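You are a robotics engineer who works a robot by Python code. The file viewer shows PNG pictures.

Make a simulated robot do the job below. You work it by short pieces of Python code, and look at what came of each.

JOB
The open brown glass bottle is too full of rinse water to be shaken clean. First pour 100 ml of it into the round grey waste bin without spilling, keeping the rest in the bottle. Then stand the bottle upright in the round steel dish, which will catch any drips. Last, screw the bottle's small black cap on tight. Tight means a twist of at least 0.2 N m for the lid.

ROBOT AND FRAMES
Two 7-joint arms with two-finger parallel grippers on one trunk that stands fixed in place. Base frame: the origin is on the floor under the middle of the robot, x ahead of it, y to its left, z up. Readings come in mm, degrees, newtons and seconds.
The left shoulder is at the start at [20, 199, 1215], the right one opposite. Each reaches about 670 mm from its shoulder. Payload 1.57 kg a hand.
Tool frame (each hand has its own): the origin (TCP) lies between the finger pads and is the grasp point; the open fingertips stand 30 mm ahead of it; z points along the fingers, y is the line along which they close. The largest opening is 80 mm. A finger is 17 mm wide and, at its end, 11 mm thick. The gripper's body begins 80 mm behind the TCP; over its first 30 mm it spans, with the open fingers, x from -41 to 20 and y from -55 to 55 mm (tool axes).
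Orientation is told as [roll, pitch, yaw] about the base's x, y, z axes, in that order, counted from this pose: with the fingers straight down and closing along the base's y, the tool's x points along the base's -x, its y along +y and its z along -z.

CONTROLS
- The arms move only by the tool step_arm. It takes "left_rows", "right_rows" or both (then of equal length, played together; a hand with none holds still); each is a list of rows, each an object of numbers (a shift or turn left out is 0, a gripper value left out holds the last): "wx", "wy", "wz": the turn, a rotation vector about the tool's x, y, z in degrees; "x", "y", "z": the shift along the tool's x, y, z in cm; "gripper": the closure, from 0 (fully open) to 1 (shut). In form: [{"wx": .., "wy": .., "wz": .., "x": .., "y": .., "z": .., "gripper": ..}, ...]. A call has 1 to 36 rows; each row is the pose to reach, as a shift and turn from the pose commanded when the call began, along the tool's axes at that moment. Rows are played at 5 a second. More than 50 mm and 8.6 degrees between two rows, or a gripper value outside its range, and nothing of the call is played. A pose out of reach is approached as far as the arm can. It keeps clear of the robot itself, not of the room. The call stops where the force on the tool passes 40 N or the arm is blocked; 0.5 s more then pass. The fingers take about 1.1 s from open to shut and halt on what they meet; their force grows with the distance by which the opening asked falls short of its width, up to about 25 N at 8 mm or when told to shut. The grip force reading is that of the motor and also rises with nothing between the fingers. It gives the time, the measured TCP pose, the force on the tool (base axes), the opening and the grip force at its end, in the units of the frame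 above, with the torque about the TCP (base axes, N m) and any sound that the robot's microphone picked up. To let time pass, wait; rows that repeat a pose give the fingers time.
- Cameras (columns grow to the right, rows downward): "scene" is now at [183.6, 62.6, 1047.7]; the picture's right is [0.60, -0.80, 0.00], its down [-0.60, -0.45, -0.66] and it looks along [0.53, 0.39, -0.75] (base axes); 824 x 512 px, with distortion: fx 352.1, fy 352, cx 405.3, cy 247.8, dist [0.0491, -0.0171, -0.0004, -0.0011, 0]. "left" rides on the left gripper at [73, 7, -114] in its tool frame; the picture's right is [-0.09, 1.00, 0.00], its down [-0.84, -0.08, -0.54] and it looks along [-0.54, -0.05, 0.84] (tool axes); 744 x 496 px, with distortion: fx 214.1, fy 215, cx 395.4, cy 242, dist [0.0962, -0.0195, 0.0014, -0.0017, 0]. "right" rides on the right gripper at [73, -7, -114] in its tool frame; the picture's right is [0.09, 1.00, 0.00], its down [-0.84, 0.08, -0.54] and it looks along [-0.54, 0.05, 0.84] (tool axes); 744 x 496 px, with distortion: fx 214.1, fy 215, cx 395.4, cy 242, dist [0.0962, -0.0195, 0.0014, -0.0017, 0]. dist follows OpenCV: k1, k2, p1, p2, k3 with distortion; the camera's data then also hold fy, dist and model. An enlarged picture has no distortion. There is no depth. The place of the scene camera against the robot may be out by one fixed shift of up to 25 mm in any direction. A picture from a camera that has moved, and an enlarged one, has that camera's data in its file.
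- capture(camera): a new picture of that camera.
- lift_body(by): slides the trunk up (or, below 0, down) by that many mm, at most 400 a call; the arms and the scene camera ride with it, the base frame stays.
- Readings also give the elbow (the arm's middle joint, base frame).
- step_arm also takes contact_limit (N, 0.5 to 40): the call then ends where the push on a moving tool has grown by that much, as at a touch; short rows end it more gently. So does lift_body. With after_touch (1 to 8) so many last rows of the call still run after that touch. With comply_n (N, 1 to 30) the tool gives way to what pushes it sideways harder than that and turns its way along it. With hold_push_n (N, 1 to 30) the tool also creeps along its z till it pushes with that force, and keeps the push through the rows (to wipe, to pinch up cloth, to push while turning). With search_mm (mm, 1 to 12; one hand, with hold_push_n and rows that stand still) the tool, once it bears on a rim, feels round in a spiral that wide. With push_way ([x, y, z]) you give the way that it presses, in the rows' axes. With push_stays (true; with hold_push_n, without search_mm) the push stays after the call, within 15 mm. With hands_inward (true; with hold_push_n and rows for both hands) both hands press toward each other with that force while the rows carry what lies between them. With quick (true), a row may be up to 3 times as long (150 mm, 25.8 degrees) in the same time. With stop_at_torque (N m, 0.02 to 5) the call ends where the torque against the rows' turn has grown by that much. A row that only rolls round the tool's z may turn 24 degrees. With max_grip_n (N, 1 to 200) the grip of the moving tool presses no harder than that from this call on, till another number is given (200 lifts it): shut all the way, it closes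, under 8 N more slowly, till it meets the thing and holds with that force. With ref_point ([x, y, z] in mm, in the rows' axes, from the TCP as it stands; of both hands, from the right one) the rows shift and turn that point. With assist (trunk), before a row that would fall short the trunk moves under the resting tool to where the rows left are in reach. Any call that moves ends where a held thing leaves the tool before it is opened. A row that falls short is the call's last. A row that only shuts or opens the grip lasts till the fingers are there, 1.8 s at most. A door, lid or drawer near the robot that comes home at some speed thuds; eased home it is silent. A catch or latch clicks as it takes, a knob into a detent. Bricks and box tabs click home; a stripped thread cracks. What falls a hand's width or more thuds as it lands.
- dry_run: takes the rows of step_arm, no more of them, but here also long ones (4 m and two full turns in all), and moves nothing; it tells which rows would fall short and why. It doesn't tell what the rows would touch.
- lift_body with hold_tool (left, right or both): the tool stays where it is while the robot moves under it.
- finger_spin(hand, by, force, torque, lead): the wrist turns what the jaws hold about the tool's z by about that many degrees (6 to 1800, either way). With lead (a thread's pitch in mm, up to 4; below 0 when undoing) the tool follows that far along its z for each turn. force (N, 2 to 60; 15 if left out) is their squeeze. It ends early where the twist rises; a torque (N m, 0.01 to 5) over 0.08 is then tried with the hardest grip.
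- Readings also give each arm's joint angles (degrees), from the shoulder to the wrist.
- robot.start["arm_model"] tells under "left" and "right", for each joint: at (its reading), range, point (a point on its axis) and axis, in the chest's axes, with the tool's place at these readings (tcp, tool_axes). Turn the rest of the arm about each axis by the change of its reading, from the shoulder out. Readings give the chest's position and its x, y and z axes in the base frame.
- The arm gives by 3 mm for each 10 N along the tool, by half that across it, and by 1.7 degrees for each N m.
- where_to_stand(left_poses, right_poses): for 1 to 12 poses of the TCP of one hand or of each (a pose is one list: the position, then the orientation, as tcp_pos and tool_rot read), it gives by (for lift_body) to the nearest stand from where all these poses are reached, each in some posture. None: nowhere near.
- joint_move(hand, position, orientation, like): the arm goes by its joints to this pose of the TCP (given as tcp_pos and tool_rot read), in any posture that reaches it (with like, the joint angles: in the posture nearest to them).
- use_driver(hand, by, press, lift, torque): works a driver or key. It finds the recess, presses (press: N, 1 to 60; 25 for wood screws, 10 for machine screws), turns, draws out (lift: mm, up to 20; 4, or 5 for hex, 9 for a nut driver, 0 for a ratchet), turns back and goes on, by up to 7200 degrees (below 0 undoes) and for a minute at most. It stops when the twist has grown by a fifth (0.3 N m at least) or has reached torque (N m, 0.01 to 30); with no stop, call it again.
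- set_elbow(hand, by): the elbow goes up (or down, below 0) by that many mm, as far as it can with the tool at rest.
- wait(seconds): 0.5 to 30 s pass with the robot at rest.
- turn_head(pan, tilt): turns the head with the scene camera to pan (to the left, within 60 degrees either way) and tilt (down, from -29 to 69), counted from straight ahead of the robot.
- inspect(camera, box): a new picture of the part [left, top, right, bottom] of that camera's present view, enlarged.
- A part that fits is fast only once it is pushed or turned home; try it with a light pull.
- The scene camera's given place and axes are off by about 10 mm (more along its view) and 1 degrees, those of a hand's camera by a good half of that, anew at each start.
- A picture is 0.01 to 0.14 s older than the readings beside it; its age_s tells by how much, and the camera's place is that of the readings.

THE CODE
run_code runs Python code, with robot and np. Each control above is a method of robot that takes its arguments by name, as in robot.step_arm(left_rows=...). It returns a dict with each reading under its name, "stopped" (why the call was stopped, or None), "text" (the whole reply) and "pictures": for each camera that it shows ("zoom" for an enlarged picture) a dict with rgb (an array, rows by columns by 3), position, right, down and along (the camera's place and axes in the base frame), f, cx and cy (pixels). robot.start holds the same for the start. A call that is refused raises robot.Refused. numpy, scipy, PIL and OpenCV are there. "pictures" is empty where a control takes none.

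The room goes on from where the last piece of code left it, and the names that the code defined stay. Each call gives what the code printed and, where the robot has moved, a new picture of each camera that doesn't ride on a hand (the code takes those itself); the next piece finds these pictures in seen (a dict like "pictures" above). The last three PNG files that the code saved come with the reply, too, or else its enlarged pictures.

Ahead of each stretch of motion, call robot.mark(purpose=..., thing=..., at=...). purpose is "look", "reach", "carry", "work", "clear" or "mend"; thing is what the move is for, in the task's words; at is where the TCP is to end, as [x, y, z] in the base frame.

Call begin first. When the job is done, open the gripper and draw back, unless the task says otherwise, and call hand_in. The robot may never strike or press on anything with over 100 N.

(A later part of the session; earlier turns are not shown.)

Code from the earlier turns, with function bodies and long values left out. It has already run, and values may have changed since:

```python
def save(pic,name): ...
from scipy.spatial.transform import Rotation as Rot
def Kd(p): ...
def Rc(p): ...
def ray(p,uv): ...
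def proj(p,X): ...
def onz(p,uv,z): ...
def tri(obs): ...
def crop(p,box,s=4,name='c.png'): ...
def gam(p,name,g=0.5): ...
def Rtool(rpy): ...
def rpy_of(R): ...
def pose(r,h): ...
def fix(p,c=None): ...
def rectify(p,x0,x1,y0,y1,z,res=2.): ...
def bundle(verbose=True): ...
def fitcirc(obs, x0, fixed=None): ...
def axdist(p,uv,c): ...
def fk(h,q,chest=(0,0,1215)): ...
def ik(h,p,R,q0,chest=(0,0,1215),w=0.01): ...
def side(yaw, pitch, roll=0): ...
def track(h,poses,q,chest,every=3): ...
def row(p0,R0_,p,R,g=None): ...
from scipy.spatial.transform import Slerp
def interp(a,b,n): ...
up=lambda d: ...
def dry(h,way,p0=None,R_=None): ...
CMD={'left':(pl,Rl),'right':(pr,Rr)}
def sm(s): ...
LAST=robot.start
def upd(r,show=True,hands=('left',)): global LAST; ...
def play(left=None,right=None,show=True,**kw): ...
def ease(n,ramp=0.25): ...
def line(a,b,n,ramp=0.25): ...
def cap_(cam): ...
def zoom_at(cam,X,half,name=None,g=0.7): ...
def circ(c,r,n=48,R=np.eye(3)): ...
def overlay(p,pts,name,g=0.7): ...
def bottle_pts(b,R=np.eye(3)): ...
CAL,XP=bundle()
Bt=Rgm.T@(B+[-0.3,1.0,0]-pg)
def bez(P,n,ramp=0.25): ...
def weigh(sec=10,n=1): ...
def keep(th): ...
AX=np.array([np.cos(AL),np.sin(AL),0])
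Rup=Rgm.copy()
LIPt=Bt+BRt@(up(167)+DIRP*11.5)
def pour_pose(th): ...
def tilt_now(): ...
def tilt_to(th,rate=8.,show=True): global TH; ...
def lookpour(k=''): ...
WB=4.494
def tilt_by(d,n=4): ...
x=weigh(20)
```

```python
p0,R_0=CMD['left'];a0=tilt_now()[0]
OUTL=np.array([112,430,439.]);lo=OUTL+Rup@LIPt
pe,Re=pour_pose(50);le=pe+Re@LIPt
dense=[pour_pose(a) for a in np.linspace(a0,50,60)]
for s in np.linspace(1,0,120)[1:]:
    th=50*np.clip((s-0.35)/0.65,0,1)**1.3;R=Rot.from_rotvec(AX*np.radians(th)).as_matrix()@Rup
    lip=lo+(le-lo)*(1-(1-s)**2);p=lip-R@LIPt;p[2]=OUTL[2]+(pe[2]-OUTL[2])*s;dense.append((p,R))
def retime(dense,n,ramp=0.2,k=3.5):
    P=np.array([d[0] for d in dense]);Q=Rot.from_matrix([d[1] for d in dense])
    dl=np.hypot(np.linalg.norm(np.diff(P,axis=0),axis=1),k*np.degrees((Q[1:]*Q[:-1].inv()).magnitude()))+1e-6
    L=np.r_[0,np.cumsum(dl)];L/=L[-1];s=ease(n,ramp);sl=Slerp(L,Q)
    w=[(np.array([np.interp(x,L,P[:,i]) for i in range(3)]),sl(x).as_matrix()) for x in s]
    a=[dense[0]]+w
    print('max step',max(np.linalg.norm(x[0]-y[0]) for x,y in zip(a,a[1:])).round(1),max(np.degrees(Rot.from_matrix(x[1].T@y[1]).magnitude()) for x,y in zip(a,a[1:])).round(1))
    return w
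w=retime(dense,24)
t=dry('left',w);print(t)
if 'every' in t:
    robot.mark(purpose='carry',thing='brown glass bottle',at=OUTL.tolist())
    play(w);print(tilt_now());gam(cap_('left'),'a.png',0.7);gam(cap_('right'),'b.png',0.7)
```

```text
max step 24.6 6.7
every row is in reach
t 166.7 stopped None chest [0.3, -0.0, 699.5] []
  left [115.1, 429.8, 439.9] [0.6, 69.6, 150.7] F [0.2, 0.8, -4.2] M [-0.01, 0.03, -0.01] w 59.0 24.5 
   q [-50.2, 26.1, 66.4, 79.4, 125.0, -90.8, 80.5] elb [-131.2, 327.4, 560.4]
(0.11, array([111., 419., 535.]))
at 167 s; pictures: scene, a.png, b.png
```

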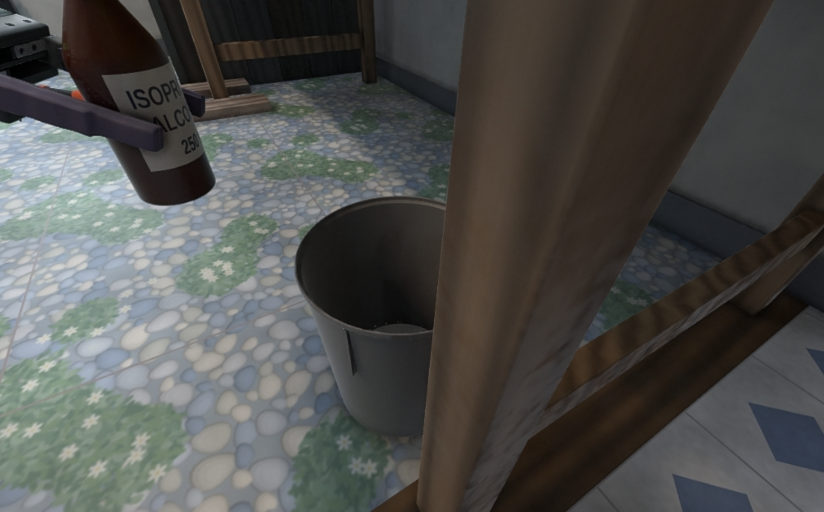

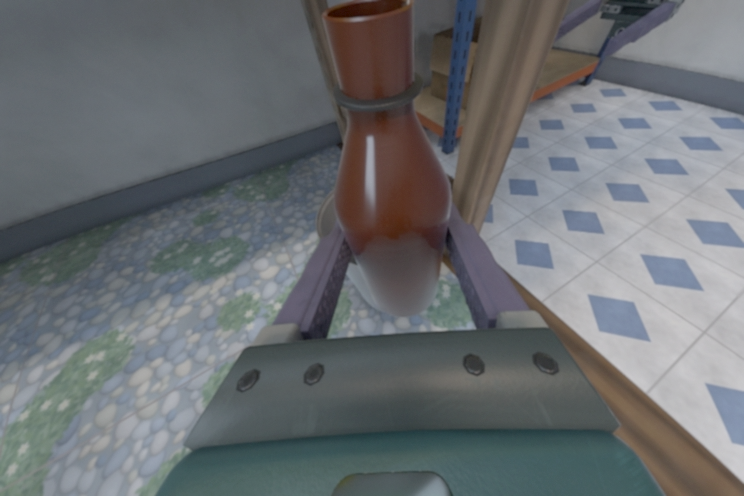

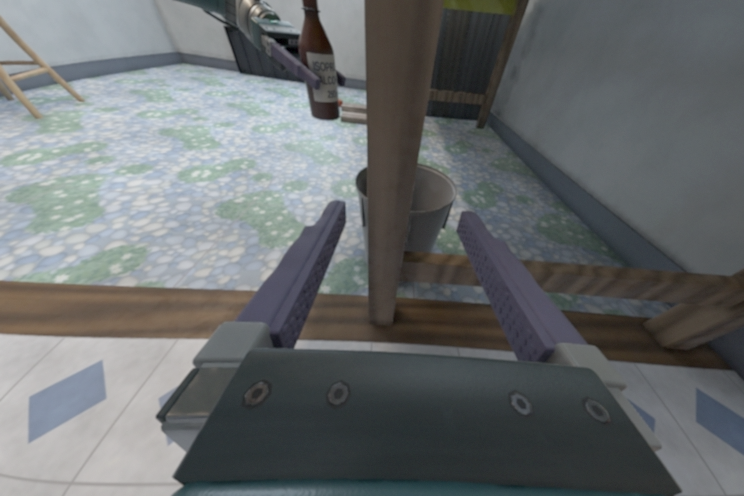

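```python
D=np.array([264,186.5,730.6])
robot.mark(purpose='carry',thing='brown glass bottle',at=(D+up(72)).round().tolist())
upd(robot.turn_head(pan=25,tilt=69),False)
upd(robot.lift_body(by=400),hands=('left','right'))
upd(robot.turn_head(pan=52,tilt=40),False)
p0,R_0=CMD['left']
for dy in (-35,-45,-25):
    Rp=Rot.from_euler('z',dy,degrees=True).as_matrix()@Rup
    PL=D-Rp@Bt
    ps,s=bez([p0,p0+[40,-60,30],PL+[-20,35,80],PL+up(85),PL+up(85),PL+up(10)],20)
    sl=Slerp([0,1],Rot.from_matrix([R_0,Rp]))
    w=[(p,sl(min(1,x/0.85)).as_matrix()) for p,x in zip(ps,s)]
    t=dry('left',w+[(PL-up(10),Rp),(PL-90*Rp[:,2],Rp)]);print(dy,t)
    if 'every' in t: break
for p,R in w: b=p+R@Bt;print(b.round(0),np.linalg.norm(b[:2]-D[:2]).round(0))
```

```text
t 173.4 stopped None chest [0.6, -1.1, 1100.2] []
  left [114.2, 430.0, 840.5] [0.8, 69.4, 150.7] F [-0.3, 0.3, -4.0] M [-0.03, 0.01, 0.04] w 59.0 24.7 
   q [-50.5, 26.1, 66.0, 79.4, 125.3, -90.5, 80.1] elb [-130.7, 326.0, 961.7]
  right [274.9, -12.0, 829.5] [-0.3, 80.1, -90.4] F [-0.7, -0.1, 0.1] M [0.0, -0.01, 0.02] w 79.9 0.0 
   q [20.1, 41.8, -50.4, 95.6, -50.9, 48.7, -96.1] elb [99.7, -342.9, 929.3]
-35 every row is in reach
[114. 429. 769.] 285.0
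[117. 423. 772.] 279.0
[123. 414. 775.] 268.0
[132. 401. 780.] 252.0
[142. 384. 784.] 232.0
[155. 365. 789.] 210.0
[167. 346. 793.] 187.0
[179. 327. 796.] 164.0
[191. 307. 799.] 141.0
[202. 288. 802.] 119.0
[214. 268. 805.] 96.0
[226. 249. 807.] 73.0
[238. 229. 808.] 50.0
[250. 210. 807.] 27.0
[261. 192. 797.] 7.0
[264. 187. 777.] 1.0
[264. 187. 761.] 0.0
[264. 187. 750.] 0.0
[264. 187. 743.] 0.0
[264. 186. 741.] 0.0
at 175 s; pictures: scene
```

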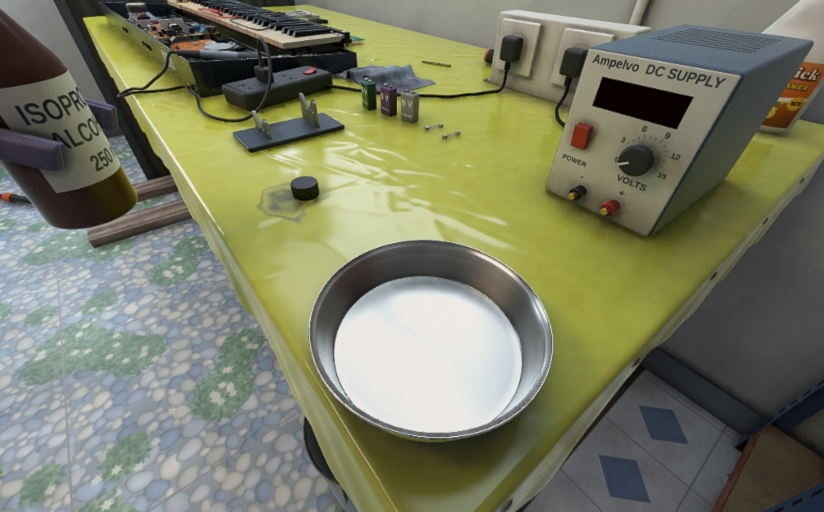

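```python
play(w)
p0,R_0=CMD['left']
w=[(PL+up(z_),Rp) for z_ in (8,6,4,2.5,1,-0.5,-2,-3.5,-5,-6.5,-8,-9.5,-11,-12.5)]
r=play(w,contact_limit=3.0)
p,R=CMD['left'];print('base',p+R@Bt,tilt_now())
weigh(1)
gam(cap_('right'),'a.png',0.7);zp=zoom_at('scene',D+up(30),120,'b.png')
```

```text
t 179.1 stopped None chest [0.6, -1.0, 1100.0] []
  left [265.9, 186.8, 813.1] [0.4, 69.8, 115.8] F [0.6, -0.5, -3.4] M [-0.03, 0.0, 0.01] w 59.0 24.9 
   q [-24.2, 34.4, 15.2, 106.5, 106.2, -68.2, 96.3] elb [-37.5, 340.1, 912.2]
t 180.6 stopped stopped in row 5 (left hand): the force on the tool changed by as much as was asked; the commanded pose now lies on the row's line, as far along as the tool got chest [0.6, -1.0, 1099.9] []
  left [264.5, 185.8, 805.5] [0.3, 69.7, 115.7] F [0.2, -0.7, -2.9] M [0.03, 0.02, -0.02] w 59.0 24.7 
   q [-24.3, 33.7, 14.6, 105.7, 105.8, -67.9, 95.0] elb [-36.3, 336.1, 912.4]
base [263.843 186.808 733.399] (0.14, array([255., 179., 900.]))
weigh 181.6 [-0.16, -0.2, -2.21] right [0.04, 0.35, -0.06] []
at 182 s; pictures: scene, a.png, b.png
```

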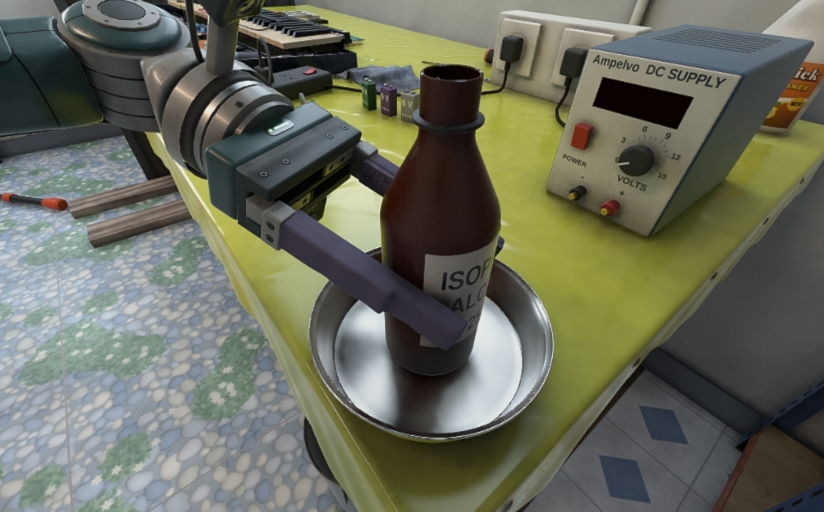

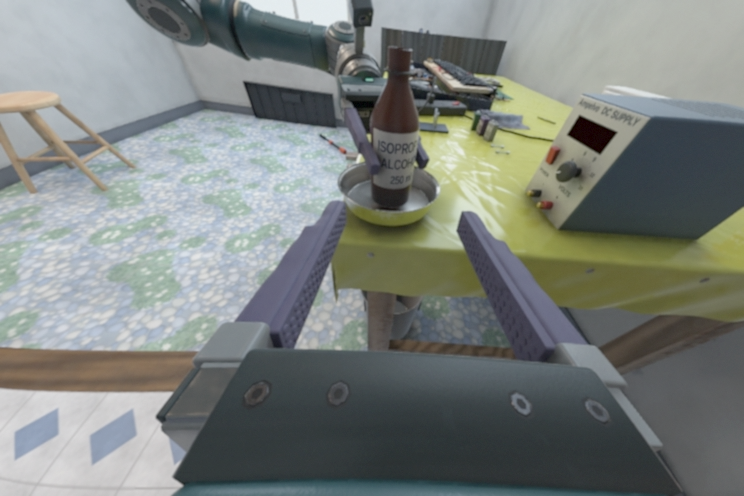

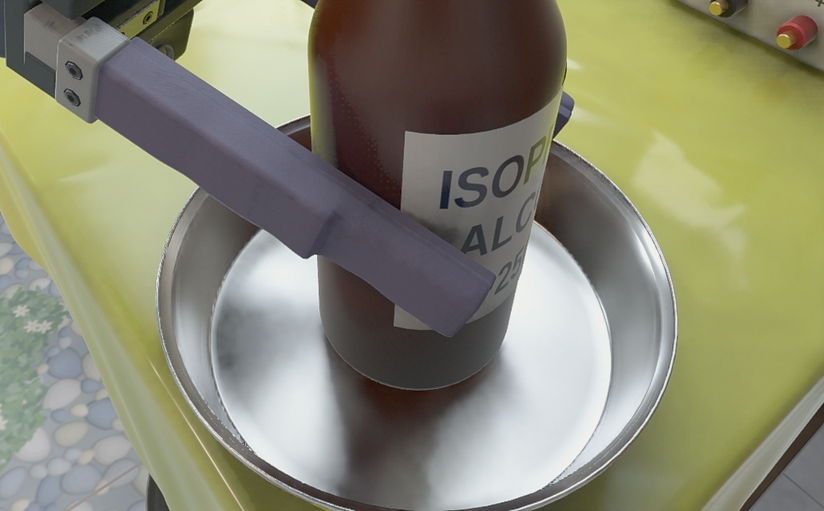

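```python
p0,R_0=CMD['left'];BD=p0+R_0@Bt;BD[2]=733.0
CAP=XP['cap'].copy()
Rc_=side(-80,90);HOV=np.array([CAP[0],CAP[1],752.5+28])
N=20
ps,s=bez([p0,p0-80*R_0[:,2],p0-130*R_0[:,2],HOV+[0,-30,60],HOV+up(45),HOV],N,0.2)
sl=Slerp([0,1],Rot.from_matrix([R_0,Rc_]))
wl=[(p,sl(sm(np.clip((x-0.18)/0.78,0,1))).as_matrix(),0.4*np.clip((x-0.4)/0.4,0,1)) for p,x in zip(ps,s)]
pr0,Rr0=CMD['right'];HR=BD+up(84);Rw=side(90,10)
ps,s=bez([pr0,HR-130*Rw[:,2],HR-80*Rw[:,2],HR],N-4,0.3)
sl=Slerp([0,1],Rot.from_matrix([Rr0,Rw]))
wr_=[(pr0,Rr0,0)]*4+[(p,sl(x).as_matrix(),0) for p,x in zip(ps,s)]
def handpts(p,R,g):
    o=40*(1-g);return p+np.array([[x,sy*y,z] for x in(-8.5,8.5) for sy in(-1,1) for y in(o,o+14) for z in(30,15,0,-15,-30,-60)]+[[x,y,-80] for x in(-41,20) for y in(-55,0,55)]+[[95,7,-110]])@R.T
for a,b in zip(wl,wr_):
    A=handpts(*a);Bp=handpts(*b)
    print(a[0].round(0),'L-bottle',(np.linalg.norm(A[:,:2]-BD[:2],axis=1).min()-30).round(0),'Lz',A[:,2].min().round(0),b[0].round(0),'R-bottle',(np.linalg.norm(Bp[:,:2]-BD[:2],axis=1).min()-30).round(0),'Rz',Bp[:,2].min().round(0),'L-R',np.linalg.norm(A[:,None]-Bp[None],axis=2).min().round(0))
TOP=BD+up(167+25)
rest=[(HOV-up(30),Rc_),(HOV+up(120),side(-85,90)),(TOP+up(30),side(-90,90)),(TOP,side(-90,90))]+[(TOP,side(-90-a,90)) for a in range(30,361,30)]
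print(dry('left',wl+rest));print(dry('right',wr_))
```

```text
[264. 188. 806.] L-bottle 10.0 Lz 787.0 [275. -12. 830.] R-bottle 140.0 Rz 803.0 L-R 121.0
[261. 194. 808.] L-bottle 10.0 Lz 790.0 [275. -12. 830.] R-bottle 140.0 Rz 803.0 L-R 126.0
[257. 204. 812.] L-bottle 10.0 Lz 794.0 [275. -12. 830.] R-bottle 140.0 Rz 803.0 L-R 135.0
[251. 217. 818.] L-bottle 9.0 Lz 799.0 [275. -12. 830.] R-bottle 140.0 Rz 803.0 L-R 148.0
[246. 234. 823.] L-bottle 11.0 Lz 805.0 [275. -10. 830.] R-bottle 138.0 Rz 803.0 L-R 162.0
[242. 251. 828.] L-bottle 19.0 Lz 809.0 [274.  -4. 831.] R-bottle 133.0 Rz 804.0 L-R 174.0
[241. 268. 832.] L-bottle 30.0 Lz 811.0 [273.   5. 832.] R-bottle 124.0 Rz 805.0 L-R 183.0
[242. 286. 835.] L-bottle 43.0 Lz 811.0 [271.  18. 833.] R-bottle 112.0 Rz 806.0 L-R 189.0
[244. 304. 837.] L-bottle 58.0 Lz 810.0 [269.  34. 834.] R-bottle 97.0 Rz 807.0 L-R 193.0
[249. 322. 838.] L-bottle 75.0 Lz 808.0 [268.  52. 834.] R-bottle 80.0 Rz 807.0 L-R 197.0
[254. 339. 837.] L-bottle 93.0 Lz 806.0 [266.  70. 833.] R-bottle 64.0 Rz 807.0 L-R 201.0
[260. 356. 836.] L-bottle 104.0 Lz 804.0 [266.  88. 832.] R-bottle 48.0 Rz 805.0 L-R 206.0
[267. 373. 833.] L-bottle 102.0 Lz 801.0 [265. 106. 830.] R-bottle 34.0 Rz 803.0 L-R 210.0
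[273. 389. 829.] L-bottle 103.0 Lz 797.0 [265. 124. 828.] R-bottle 21.0 Rz 801.0 L-R 209.0
[280. 405. 823.] L-bottle 108.0 Lz 792.0 [264. 141. 825.] R-bottle 13.0 Rz 798.0 L-R 190.0
[286. 419. 813.] L-bottle 115.0 Lz 783.0 [264. 158. 822.] R-bottle 10.0 Rz 796.0 L-R 173.0
[288. 428. 800.] L-bottle 120.0 Lz 770.0 [264. 171. 820.] R-bottle 10.0 Rz 793.0 L-R 159.0
[289. 431. 790.] L-bottle 122.0 Lz 760.0 [264. 180. 818.] R-bottle 10.0 Rz 792.0 L-R 147.0
[289. 431. 783.] L-bottle 123.0 Lz 753.0 [264. 185. 817.] R-bottle 10.0 Rz 791.0 L-R 140.0
[289. 431. 780.] L-bottle 123.0 Lz 750.0 [264. 187. 817.] R-bottle 10.0 Rz 791.0 L-R 138.0
left hand would fall short: row 23, 24, 25, 26, 27, 28, 29, 30, 31, 32, 33, 34, 35, 36 (row 23: the arm would meet the robot's body; short by 125.0 mm and 3.0 degrees; another posture of the arm reaches the last pose; with assist the robot looks for a place from which the rows are in reach)
every row is in reach
at 182 s; pictures: scene
```

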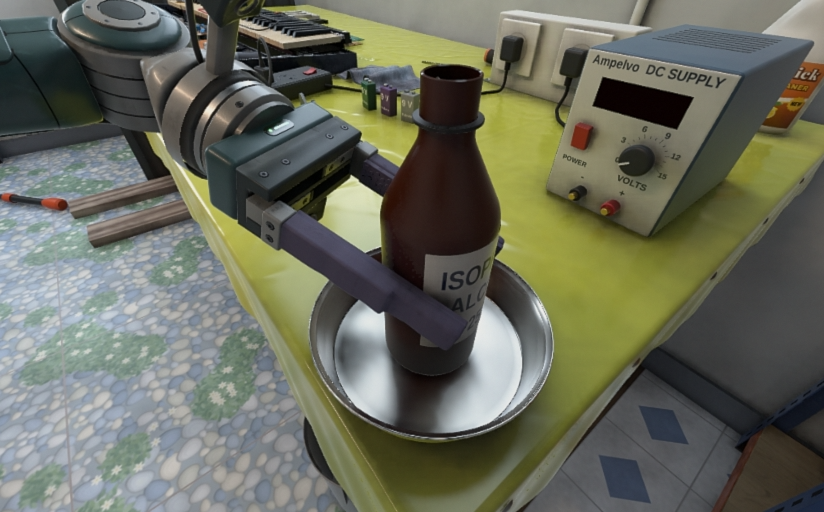

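```python
import re
def short(t):
    m=re.search(r'short: row ([\d, ]+) \((.*?); short by ([\d.]+) mm and ([\d.]+)',t)
    return 'ok' if m is None else (m.group(1),m.group(2)[:60],m.group(3),m.group(4))
base=wl[3::4]+[(HOV-up(30),Rc_)]
for dz in (60,0,-60,-120,-180):
    for az in (-30,-90,-135,-180,-225,-270):
        way=base+[(HOV+up(120+dz),side((az-80)/2,90)),(HOV+up(120+dz),side(az,90))]
        way+=interp(way[-1],(TOP+up(25+dz),side(az,90)),4)+[(TOP+up(dz-5),side(az,90))]
        print('chest',1100-dz,'cam az',az,short(dry('left',way)))
```

```text
chest 1040 cam az -30 ('9, 10, 11, 12, 13', 'row 9: joint 6, 7 at its end (1 is at the shoulder)', '11.0', '0.0')
chest 1040 cam az -90 ('9, 10, 11, 12, 13', "row 9: the arm would meet the robot's body", '12.0', '0.0')
chest 1040 cam az -135 ('9, 10, 11, 12, 13', "row 9: the arm would meet the robot's body", '11.0', '0.0')
chest 1040 cam az -180 ('9, 10, 11, 12, 13', "row 9: the arm would meet the robot's body", '9.0', '0.0')
chest 1040 cam az -225 ('9, 10, 11, 12, 13', "row 9: the arm would meet the robot's body", '10.0', '0.0')
chest 1040 cam az -270 ('8, 9, 10, 11, 12, 13', "row 8: the arm would meet the robot's body", '0.0', '91.0')
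chest 1100 cam az -30 ('10, 11, 12, 13', 'row 10: joint 6, 7 at its end (1 is at the shoulder)', '59.0', '0.0')
chest 1100 cam az -90 ('11, 12', "row 11: the arm would meet the robot's body", '58.0', '0.0')
chest 1100 cam az -135 ('11, 12', "row 11: the arm would meet the robot's body", '58.0', '0.0')
chest 1100 cam az -180 ('11, 12', "row 11: the arm would meet the robot's body", '57.0', '0.0')
chest 1100 cam az -225 ('11, 12', "row 11: the arm would meet the robot's body", '55.0', '0.0')
chest 1100 cam az -270 ('8, 9, 10, 11, 12, 13', 'row 8: joint 6, 7 at its end (1 is at the shoulder)', '2.0', '87.0')
chest 1160 cam az -30 ('10, 11, 12, 13', 'row 10: joint 6, 7 at its end (1 is at the shoulder)', '36.0', '0.0')
chest 1160 cam az -90 ok
chest 1160 cam az -135 ok
chest 1160 cam az -180 ok
chest 1160 cam az -225 ok
chest 1160 cam az -270 ('8, 9, 10, 11, 12, 13', 'row 8: joint 6, 7 at its end (1 is at the shoulder)', '1.0', '74.0')
chest 1220 cam az -30 ('11, 12, 13', 'row 11: joint 6, 7 at its end (1 is at the shoulder)', '59.0', '0.0')
chest 1220 cam az -90 ok
chest 1220 cam az -135 ok
chest 1220 cam az -180 ok
chest 1220 cam az -225 ok
chest 1220 cam az -270 ('8, 9, 10, 11, 12, 13', 'row 8: joint 7 at its end (1 is at the shoulder)', '0.0', '5.0')
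chest 1280 cam az -30 ('12, 13', 'row 12: joint 6, 7 at its end (1 is at the shoulder)', '60.0', '0.0')
chest 1280 cam az -90 ok
chest 1280 cam az -135 ok
chest 1280 cam az -180 ok
chest 1280 cam az -225 ok
chest 1280 cam az -270 ('8, 9, 10, 11, 12, 13', 'row 8: joint 7 at its end (1 is at the shoulder)', '0.0', '6.0')
at 182 s; pictures: scene
```

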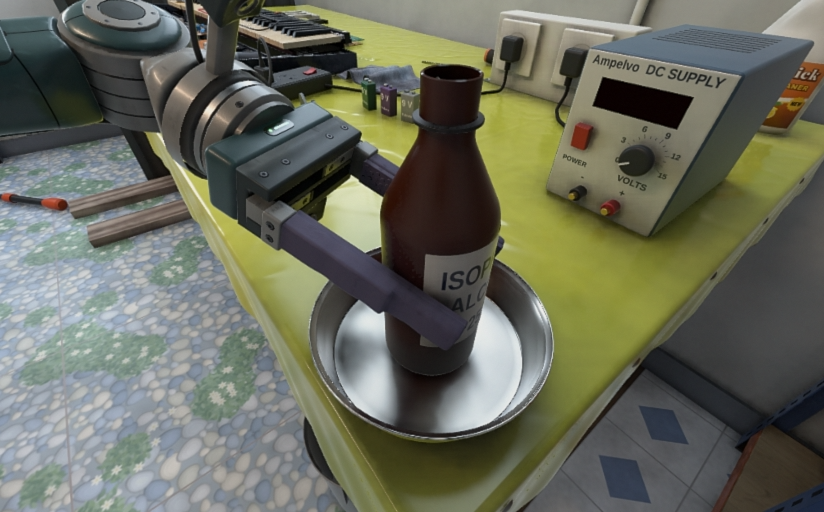

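```python
for dz in (-50,-65,-80):
    for az in (-70,-90):
        way=base+[(HOV+up(140+dz),side(az,90))]
        way+=interp(way[-1],(TOP+up(30+dz),side(az,90)),4)+[(TOP+up(dz-5),side(az,90))]
        n0=len(way)
        way+=[(TOP+up(dz-8),side(az-a,90)) for a in range(20,341,20)]
        print('chest',1100-dz,'cam az',az,n0,short(dry('left',way)))
    print('  right',short(dry('right',interp((pr0,Rr0),(HR+up(dz),Rw),5))))
```

```text
chest 1150 cam az -70 12 ('11, 12, 21, 22, 23, 24, 25, 26, 27, 28, 29', 'row 11: joint 6, 7 at its end (1 is at the shoulder)', '30.0', '0.0')
chest 1150 cam az -90 12 ('20, 21, 22, 23, 24, 25, 26, 27, 28, 29', 'row 20: joint 4 at its end (1 is at the shoulder)', '1.0', '134.0')
  right ok
chest 1165 cam az -70 12 ('11, 21, 22, 23, 24, 25, 26, 27, 28, 29', 'row 11: joint 6, 7 at its end (1 is at the shoulder)', '23.0', '0.0')
chest 1165 cam az -90 12 ('20, 21, 22, 23, 24, 25, 26, 27, 28, 29', 'row 20: joint 4 at its end (1 is at the shoulder)', '1.0', '127.0')
  right ok
chest 1180 cam az -70 12 ('11, 21, 22, 23, 24, 25, 26, 27, 28, 29', 'row 11: joint 6, 7 at its end (1 is at the shoulder)', '16.0', '0.0')
chest 1180 cam az -90 12 ('20, 21, 22, 23, 24, 25, 26, 27, 28, 29', 'row 20: joint 4, 7 at its end (1 is at the shoulder)', '2.0', '121.0')
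  right ok
at 182 s; pictures: scene
```

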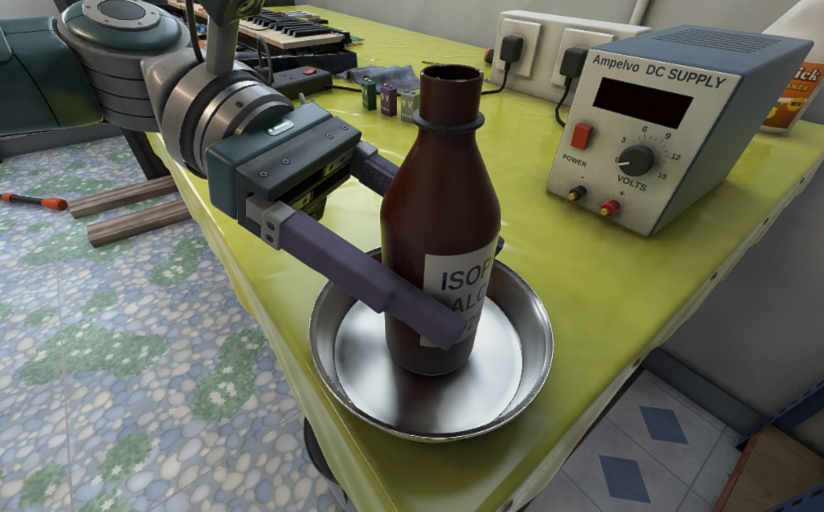

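```python
robot.mark(purpose='clear',thing='brown glass bottle',at=wl[5][0].round().tolist())
p0,R_0=CMD['left']
play([(p0-up(0.6),R_0,1),(p0-up(0.6),R_0,0)])
robot.mark(purpose='reach',thing='small black cap',at=[289,431,753])
play(wl)
ZL3=zoom_at('left',CAP+up(10),60);overlay(ZL3,[circ(CAP,14.7,24),circ(CAP-up(15),14.7,24)],'a.png')
ZS4=zoom_at('scene',CAP+up(15),50);p,R=CMD['left'];o=LAST['left_grip_width']/2
tips=lambda p,R,o:p+np.array([[x,y,30] for x in(-8.5,8.5) for y in(-o,o)])@R.T
overlay(ZS4,[circ(CAP,14.7,24),circ(CAP-up(15),14.7,24),tips(p,R,o)],'b.png')
overlay(ZL3,[circ(CAP,14.7,24),circ(CAP-up(15),14.7,24),tips(p,R,o)],'a.png')
```

```text
t 182.5 stopped None chest [0.7, -0.9, 1100.0] []
  left [266.3, 186.3, 804.1] [0.4, 69.7, 115.9] F [0.3, 0.0, -0.4] M [0.03, -0.02, 0.02] w 80.0 0.0 
   q [-24.1, 33.6, 14.4, 105.3, 105.9, -68.0, 94.8] elb [-36.3, 336.1, 912.4]
t 187.9 stopped None chest [0.7, -0.9, 1100.3] []
  left [287.4, 430.5, 781.0] [-0.1, 0.3, 99.7] F [-0.4, -0.2, 0.3] M [0.03, 0.02, 0.01] w 48.0 0.0 
   q [13.6, 69.0, -17.8, 87.0, 70.0, -85.7, 103.2] elb [68.7, 421.8, 1019.7]
at 188 s; pictures: scene, b.png, a.png
```

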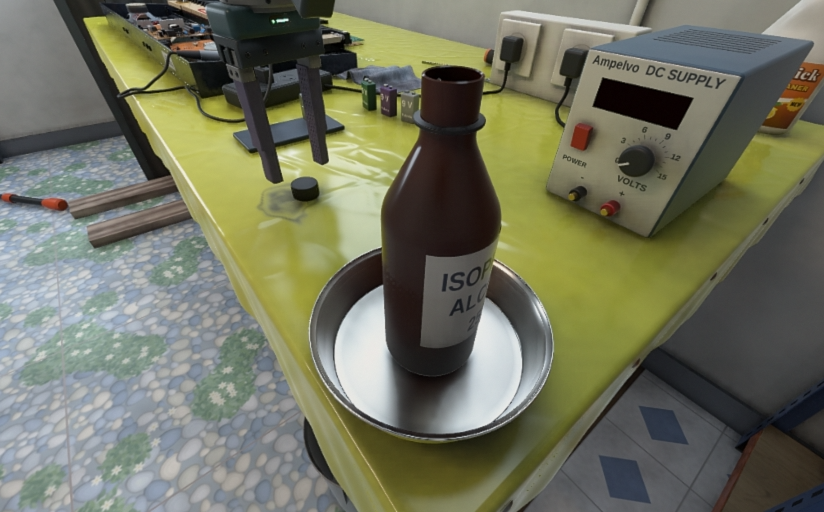

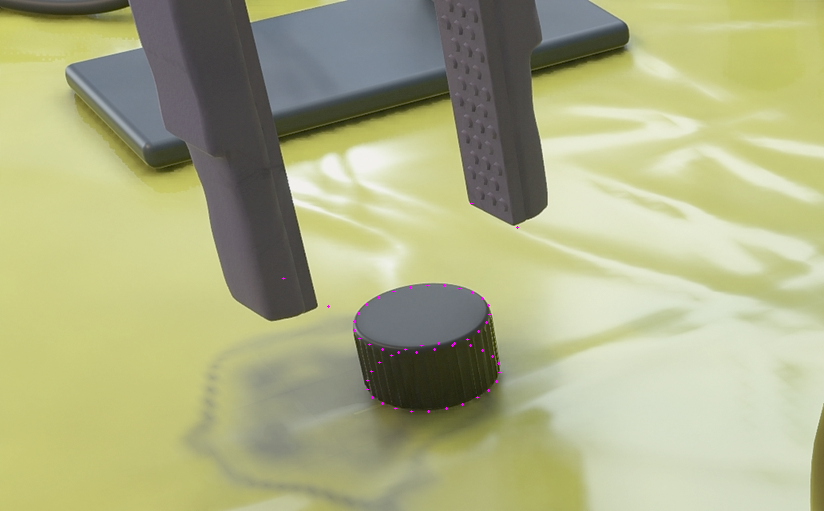

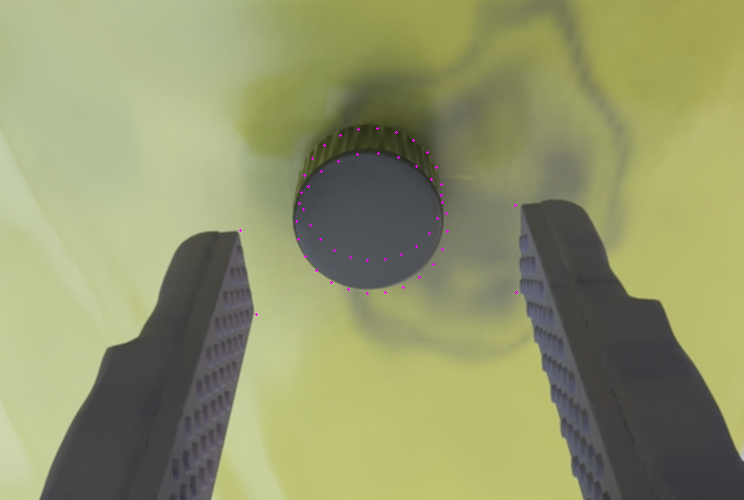

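```python
c1=onz(fix(ZL3),(368,219),CAP[2]);print(c1)
GC=np.array([(c1[0]+CAP[0])/2,(c1[1]+CAP[1])/2,753.0])
w=[(p,R,0.4) for p,R in line(CMD['left'],(GC,Rc_),5,0.4)]+[(GC,Rc_,0.4),(GC,Rc_,1)]
play(w)
p,R=CMD['left'];o=LAST['left_grip_width']/2
ZL4=zoom_at('left',CAP,45);overlay(ZL4,[circ(CAP,14.7,24),circ(CAP-up(15),14.7,24),tips(p,R,o)],'a.png')
ZS5=zoom_at('scene',CAP,36);overlay(ZS5,[circ(CAP,14.7,24),circ(CAP-up(15),14.7,24),tips(p,R,o)],'b.png')
```

```text
[289.897 429.671 734.153]
t 190.4 stopped None chest [0.7, -0.9, 1100.3] []
  left [289.0, 429.0, 754.1] [0.0, -0.3, 100.1] F [-0.1, 0.2, -0.4] M [0.02, 0.05, -0.01] w 28.8 25.3 
   q [14.8, 64.7, -20.4, 82.5, 65.9, -83.2, 101.9] elb [70.7, 409.5, 1001.4]
at 190 s; pictures: scene, a.png, b.png
```

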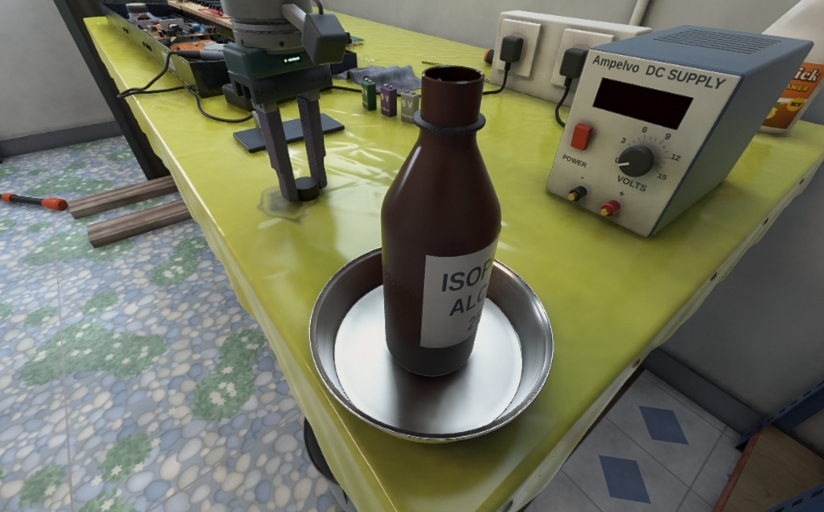

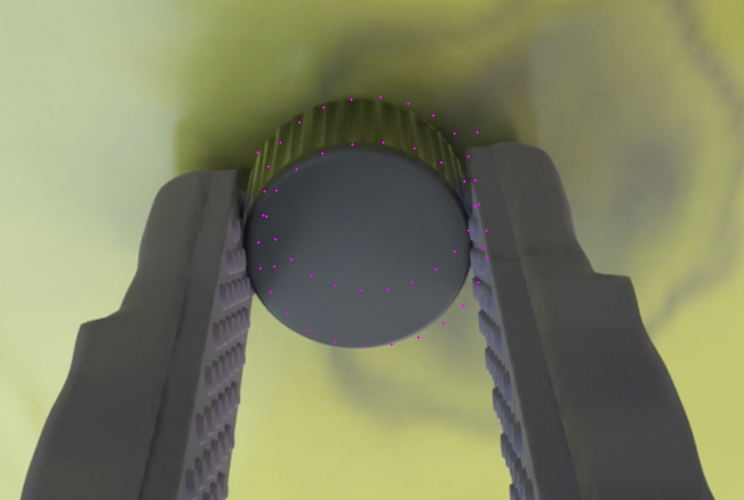

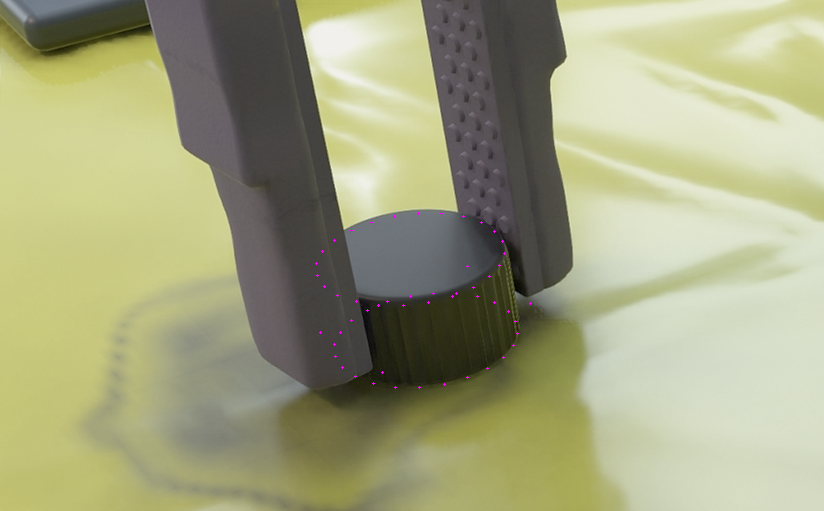

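```python
pc,Rcm=CMD['left']
X,e=tri([(fix(ZL4),(358,246.5)),(fix(ZS5),(412,254))]);CT=Rcm.T@(X-pc);print('cap top in tool',CT,e)
MO=BD+up(167)
ZS6=zoom_at('scene',MO-up(5),55);overlay(ZS6,bottle_pts(BD-up(1.5))[2:],'a.png')
robot.mark(purpose='carry',thing='small black cap',at=(MO+up(45)).round().tolist())
upd(robot.lift_body(by=65),hands=('left','right'))
ZS7=zoom_at('scene',MO-up(5),55);overlay(ZS7,bottle_pts(BD-up(1.5))[2:],'b.png')
ZR3=zoom_at('right',MO-up(70),75);overlay(ZR3,bottle_pts(BD-up(1.5)),'c.png')
```

```text
cap top in tool [-1.932 -1.683 19.91 ] [0.8, 0.8]
t 191.8 stopped None chest [-0.1, 0.5, 1166.2] []
  left [290.7, 431.1, 818.5] [0.1, -0.3, 100.1] F [0.1, 0.1, -1.4] M [0.0, -0.01, -0.02] w 28.8 24.7 
   q [15.2, 64.7, -21.0, 82.0, 66.0, -82.9, 101.7] elb [71.9, 412.2, 1067.6]
  right [275.5, -12.1, 894.0] [-0.4, 80.1, -90.4] F [0.3, 0.0, 0.6] M [-0.03, -0.05, -0.01] w 79.9 0.2 
   q [20.1, 41.6, -50.3, 95.3, -51.0, 48.8, -96.2] elb [102.1, -343.8, 991.7]
at 192 s; pictures: scene, a.png, b.png, c.png
```

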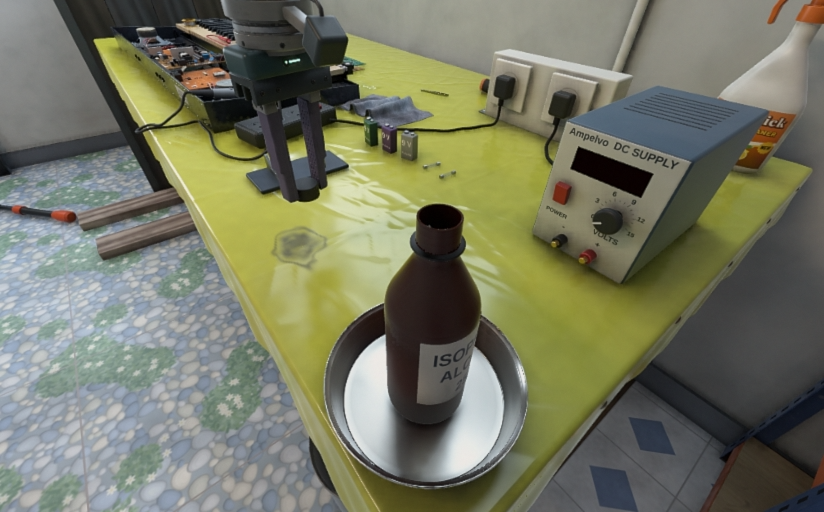

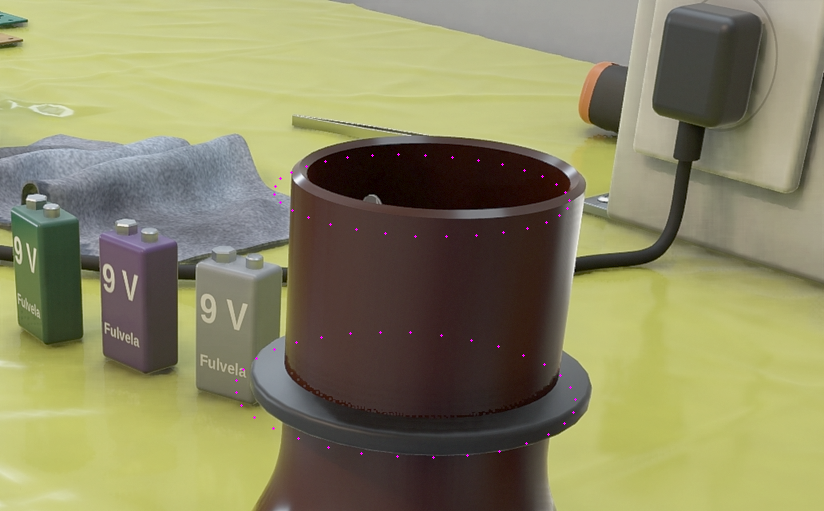

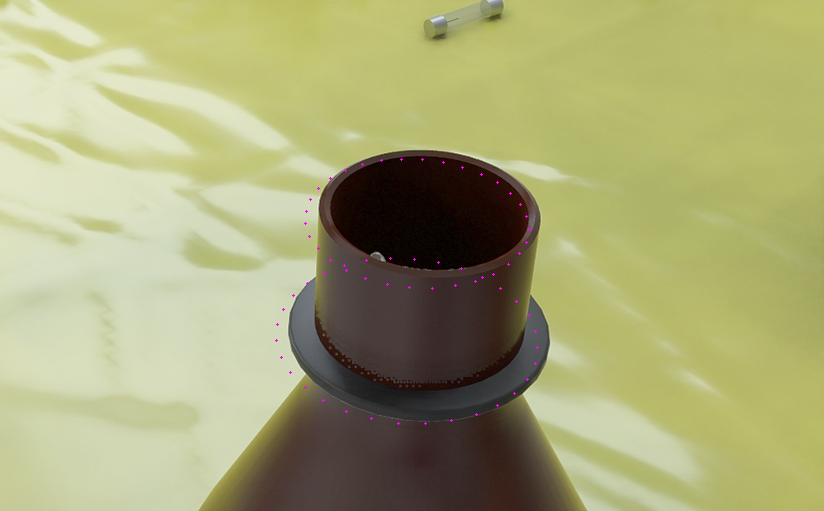

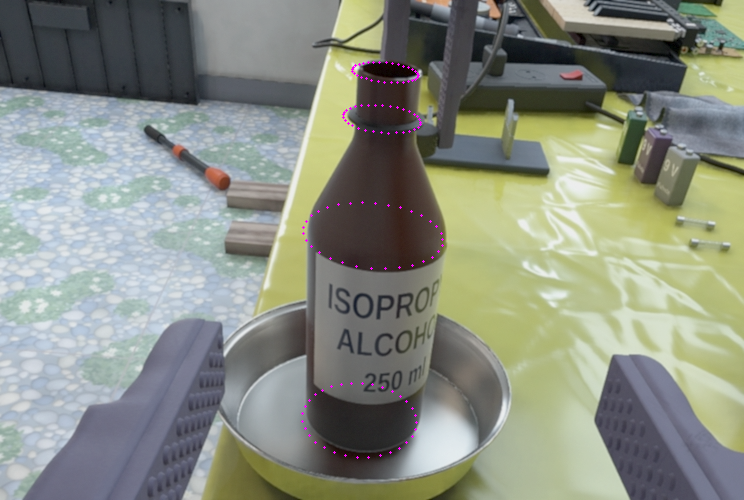

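```python
MO,e=tri([(fix(ZS6),(438,178)),(fix(ZS7),(429,214)),(fix(ZR3),(390,71.5))]);print(MO,e)
p0,R_0=CMD['left'];pr0,Rr0=CMD['right']
Rt=side(-90,90);HV=np.array([MO[0],MO[1]-1,900+35+14.])
N=18
ps,s=bez([p0,p0+[0,-20,110],HV+[5,110,12],HV+[0,25,12],HV],N,0.25)
sl=Slerp([0,1],Rot.from_matrix([R_0,Rt]))
wl=[(p,sl(min(1,x*2)).as_matrix()) for p,x in zip(ps,s)]
HR=np.array([264.2,186.5,817.])
ps,s=bez([pr0,HR-120*Rw[:,2],HR-70*Rw[:,2],HR],N,0.3)
sl=Slerp([0,1],Rot.from_matrix([Rr0,Rw]))
wr_=[(p,sl(x).as_matrix(),0) for p,x in zip(ps,s)]
print([ (round(p[1]-MO[1]),round(p[2]-35-900)) for p,R in wl])
t=robot.dry_run(left_rows=[row(p0,R_0,*x) for x in wl],right_rows=[row(pr0,Rr0,*x) for x in wr_])['text'];print(t)
if 'every' in t:
    robot.mark(purpose='carry',thing='small black cap',at=HV.round().tolist())
    play(wl,wr_)
    R5=cap_('right');p,R=CMD['right'];overlay(R5,bottle_pts(MO-up(168.5))+[tips(p,R,40)],'a.png')
    ZL5=zoom_at('left',MO+up(10),50);overlay(ZL5,bottle_pts(MO-up(168.5))[2:],'b.png')
```

```text
[266.  186.9 900.5] [0.4, 0.3, 0.2]
[(244, -114), (242, -107), (238, -94), (231, -78), (220, -59), (205, -42), (188, -26), (169, -14), (149, -3), (128, 5), (106, 12), (84, 16), (61, 19), (39, 20), (21, 19), (9, 17), (1, 15), (-1, 14)]
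every row is in reach
t 196.0 stopped None chest [0.1, 0.5, 1164.7] []
  left [265.4, 186.4, 950.8] [0.0, 0.0, 89.8] F [0.0, 0.2, 0.5] M [0.03, 0.0, 0.01] w 28.8 24.7 
   q [63.1, 53.8, -60.1, 129.1, 82.5, -105.4, 160.0] elb [169.4, 377.5, 1105.1]
  right [264.0, 188.8, 818.4] [-0.1, 80.0, -90.1] F [0.0, 0.6, -0.5] M [-0.01, 0.02, 0.01] w 79.9 0.1 
   q [24.2, -2.7, -59.5, 53.3, -60.3, 39.9, -109.9] elb [132.3, -164.3, 953.2]
at 196 s; pictures: scene, a.png, b.png
```

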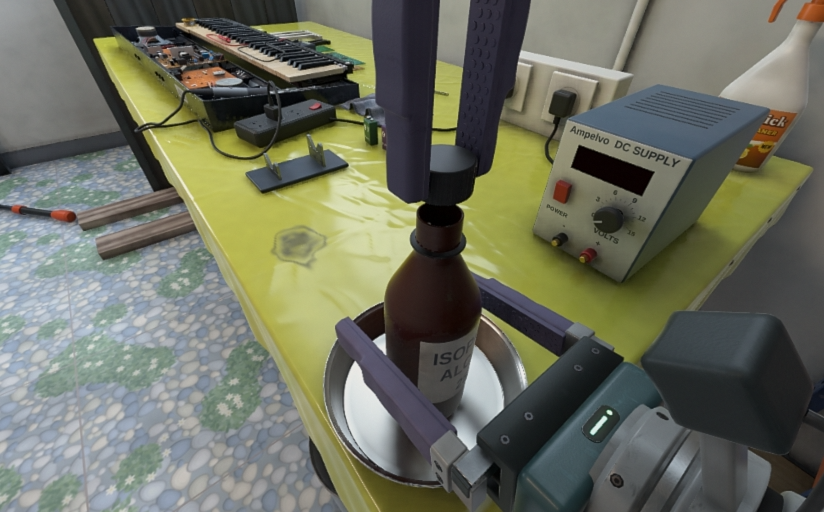

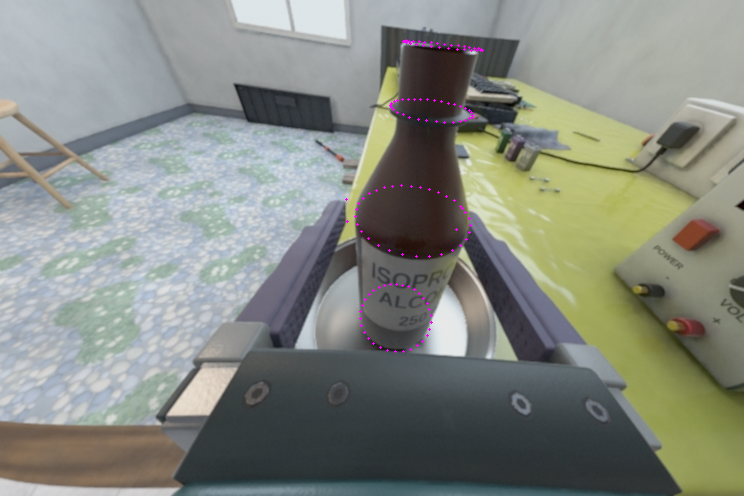

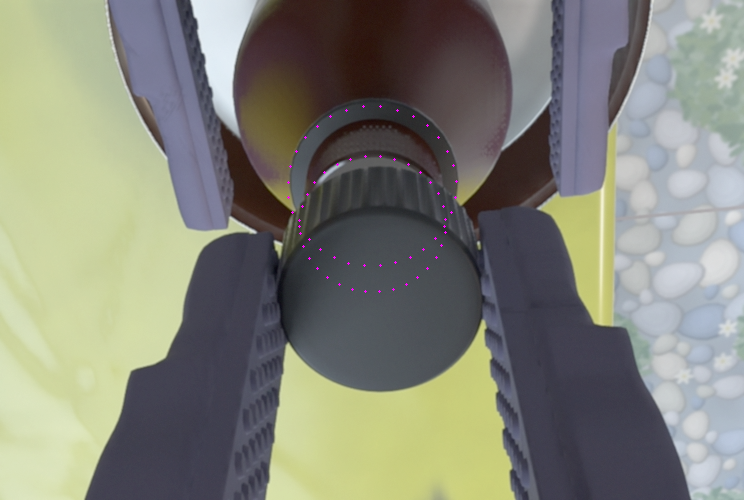

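```python
p,R=CMD['right']
robot.mark(purpose='reach',thing='brown glass bottle',at=HR.round().tolist())
play(right=[(p,R,1)])
r=weigh(1)
ZS8=zoom_at('scene',MO+up(8),66,'a.png',0.5)
ZL6=zoom_at('left',MO+up(8),36,'b.png',0.55)
print(LAST['left_tcp_pos'],LAST['left_tool_rot'])
```

```text
t 197.2 stopped None chest [0.1, 0.6, 1164.7] []
  right [264.0, 189.1, 818.5] [-0.1, 80.0, -90.1] F [0.8, 0.0, -0.1] M [-0.02, 0.01, 0.0] w 59.3 25.1 
   q [24.2, -2.8, -59.4, 53.2, -60.3, 39.9, -110.0] elb [132.3, -164.3, 953.2]
weigh 198.2 [0.16, 0.16, 0.08] right [0.09, -0.15, -0.02] []
[265.4, 186.5, 950.5] [0.1, 0.0, 89.8]
at 198 s; pictures: scene, a.png, b.png
```

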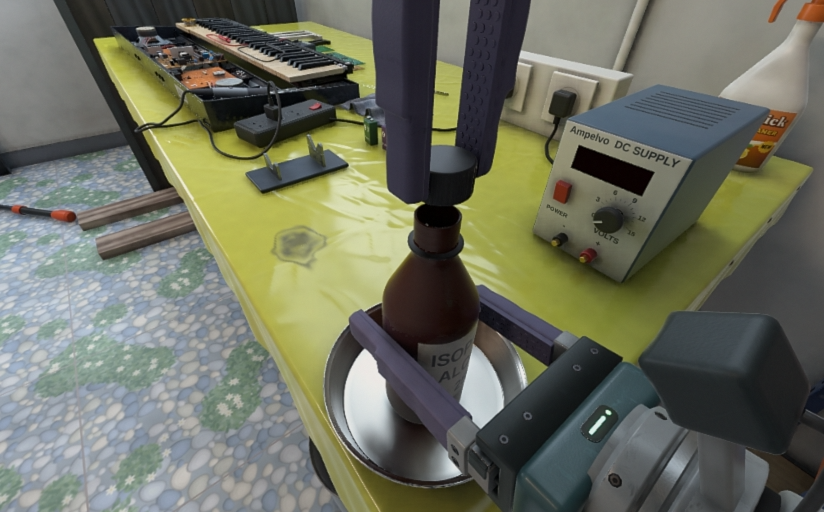

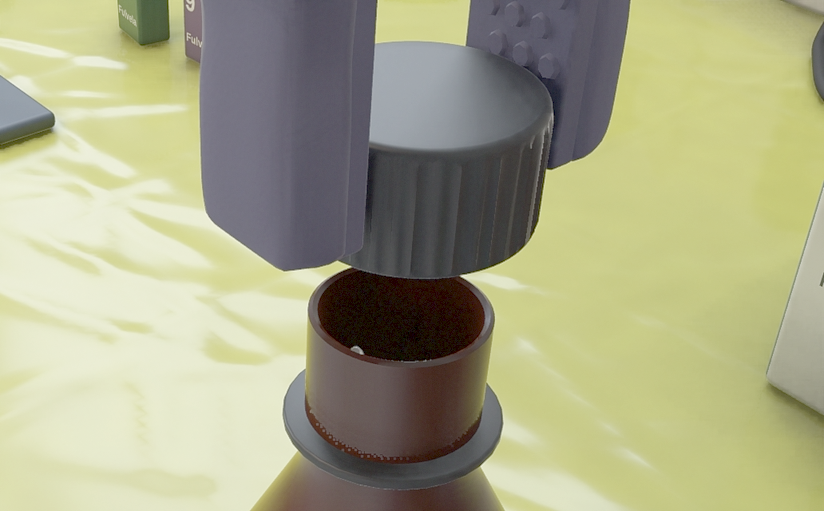

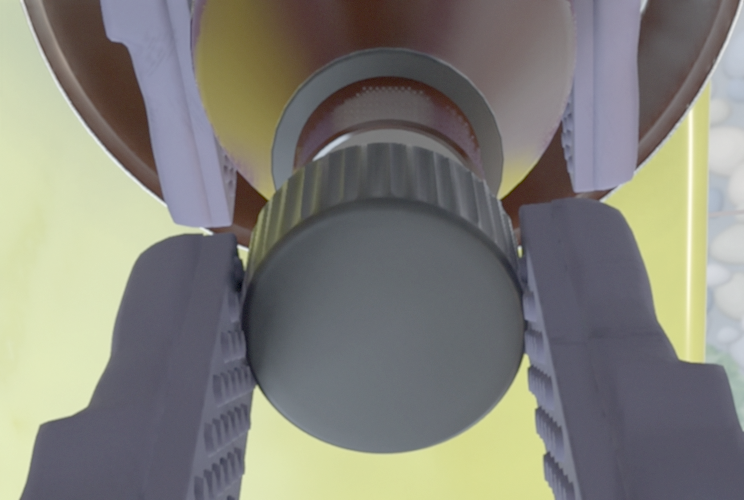

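```python
def centre(obs,x0):
    rs=[]
    for p,us in obs:
        f,e=fitcirc([(p,us)],x0,{2:x0[2]});rs.append((fix(p),proj(fix(p),f[:3])[0]));print('   ',p['cam'],f,e)
    X,e=tri(rs);print(X,e,'joint',fitcirc(obs,x0));return X
mo=centre([(ZS8,[(307,310),(318,284),(345,269),(468,279),(487,295),(495,320),(475,350),(410,367),(340,351)]),(ZL6,[(300,163),(320,141),(350,125),(388,120),(430,128),(460,145),(478,165)])],[265,187,900.5,12])
ri=centre([(ZS8,[(303,371),(288,388),(283,410),(489,385),(499,402),(503,420),(395,480),(330,466),(465,466)]),(ZL6,[(274,185),(272,150),(290,97),(330,60),(383,47),(440,62),(482,102),(503,160),(500,190)])],[265,187,884.5,15])
cb=centre([(ZS8,[(341,261),(365,272),(400,278),(435,279),(470,274),(500,263),(525,246),(538,222)]),(ZL6,[(262,208),(285,181),(320,157),(375,143),(430,150),(470,171),(500,203)])],[265,187,915.7,14.7])
ct=centre([(ZS8,[(376,44),(420,41),(466,46),(515,62),(545,85),(553,108),(535,134),(490,150),(430,154),(372,147)]),(ZL6,[(244,325),(262,388),(310,434),(385,453),(460,432),(508,384),(526,322),(495,243),(380,198),(280,240)])],[265,187,930.5,14.7])
print('mouth-capbottom',mo-cb,'ring-captop',ri-ct)
p,R=CMD['left'];print(R.T@(cb-p),R.T@(ct-p))
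```

```text
scene [264.7 187.3 900.5  12.1] 0.19
    left [264.3 186.7 900.5  12.8] 0.09
[264.2 186.6 901. ] [0.1, 0.1] joint (array([263.8, 186. , 901.5,  12.2]), np.float64(0.65))
    scene [264.5 187.2 884.5  14.9] 0.2
    left [264.1 185.5 884.5  14.9] 0.45
[263.8 185.7 885.4] [0.6, 0.6] joint (array([263.9, 185.9, 885.4,  14.9]), np.float64(1.0))
    scene [264.5 186.6 915.7  14.9] 0.29
    left [265.  186.2 915.7  15.2] 0.05
[264.9 186.6 915.4] [0.3, 0.3] joint (array([264.7, 186.6, 916. ,  15.5]), np.float64(0.55))
    scene [265.6 187.2 930.5  14.5] 0.18
    left [264.9 185.6 930.5  14.5] 0.18
[264.7 185.7 931.1] [0.4, 0.4] joint (array([264.7, 185.5, 931.4,  14.3]), np.float64(0.54))
mouth-capbottom [ -0.7   0.  -14.4] ring-captop [ -0.9   0.  -45.7]
[-0.098  0.439 35.101] [ 0.802  0.663 19.401]
at 198 s; pictures: none, as the robot has not moved
```

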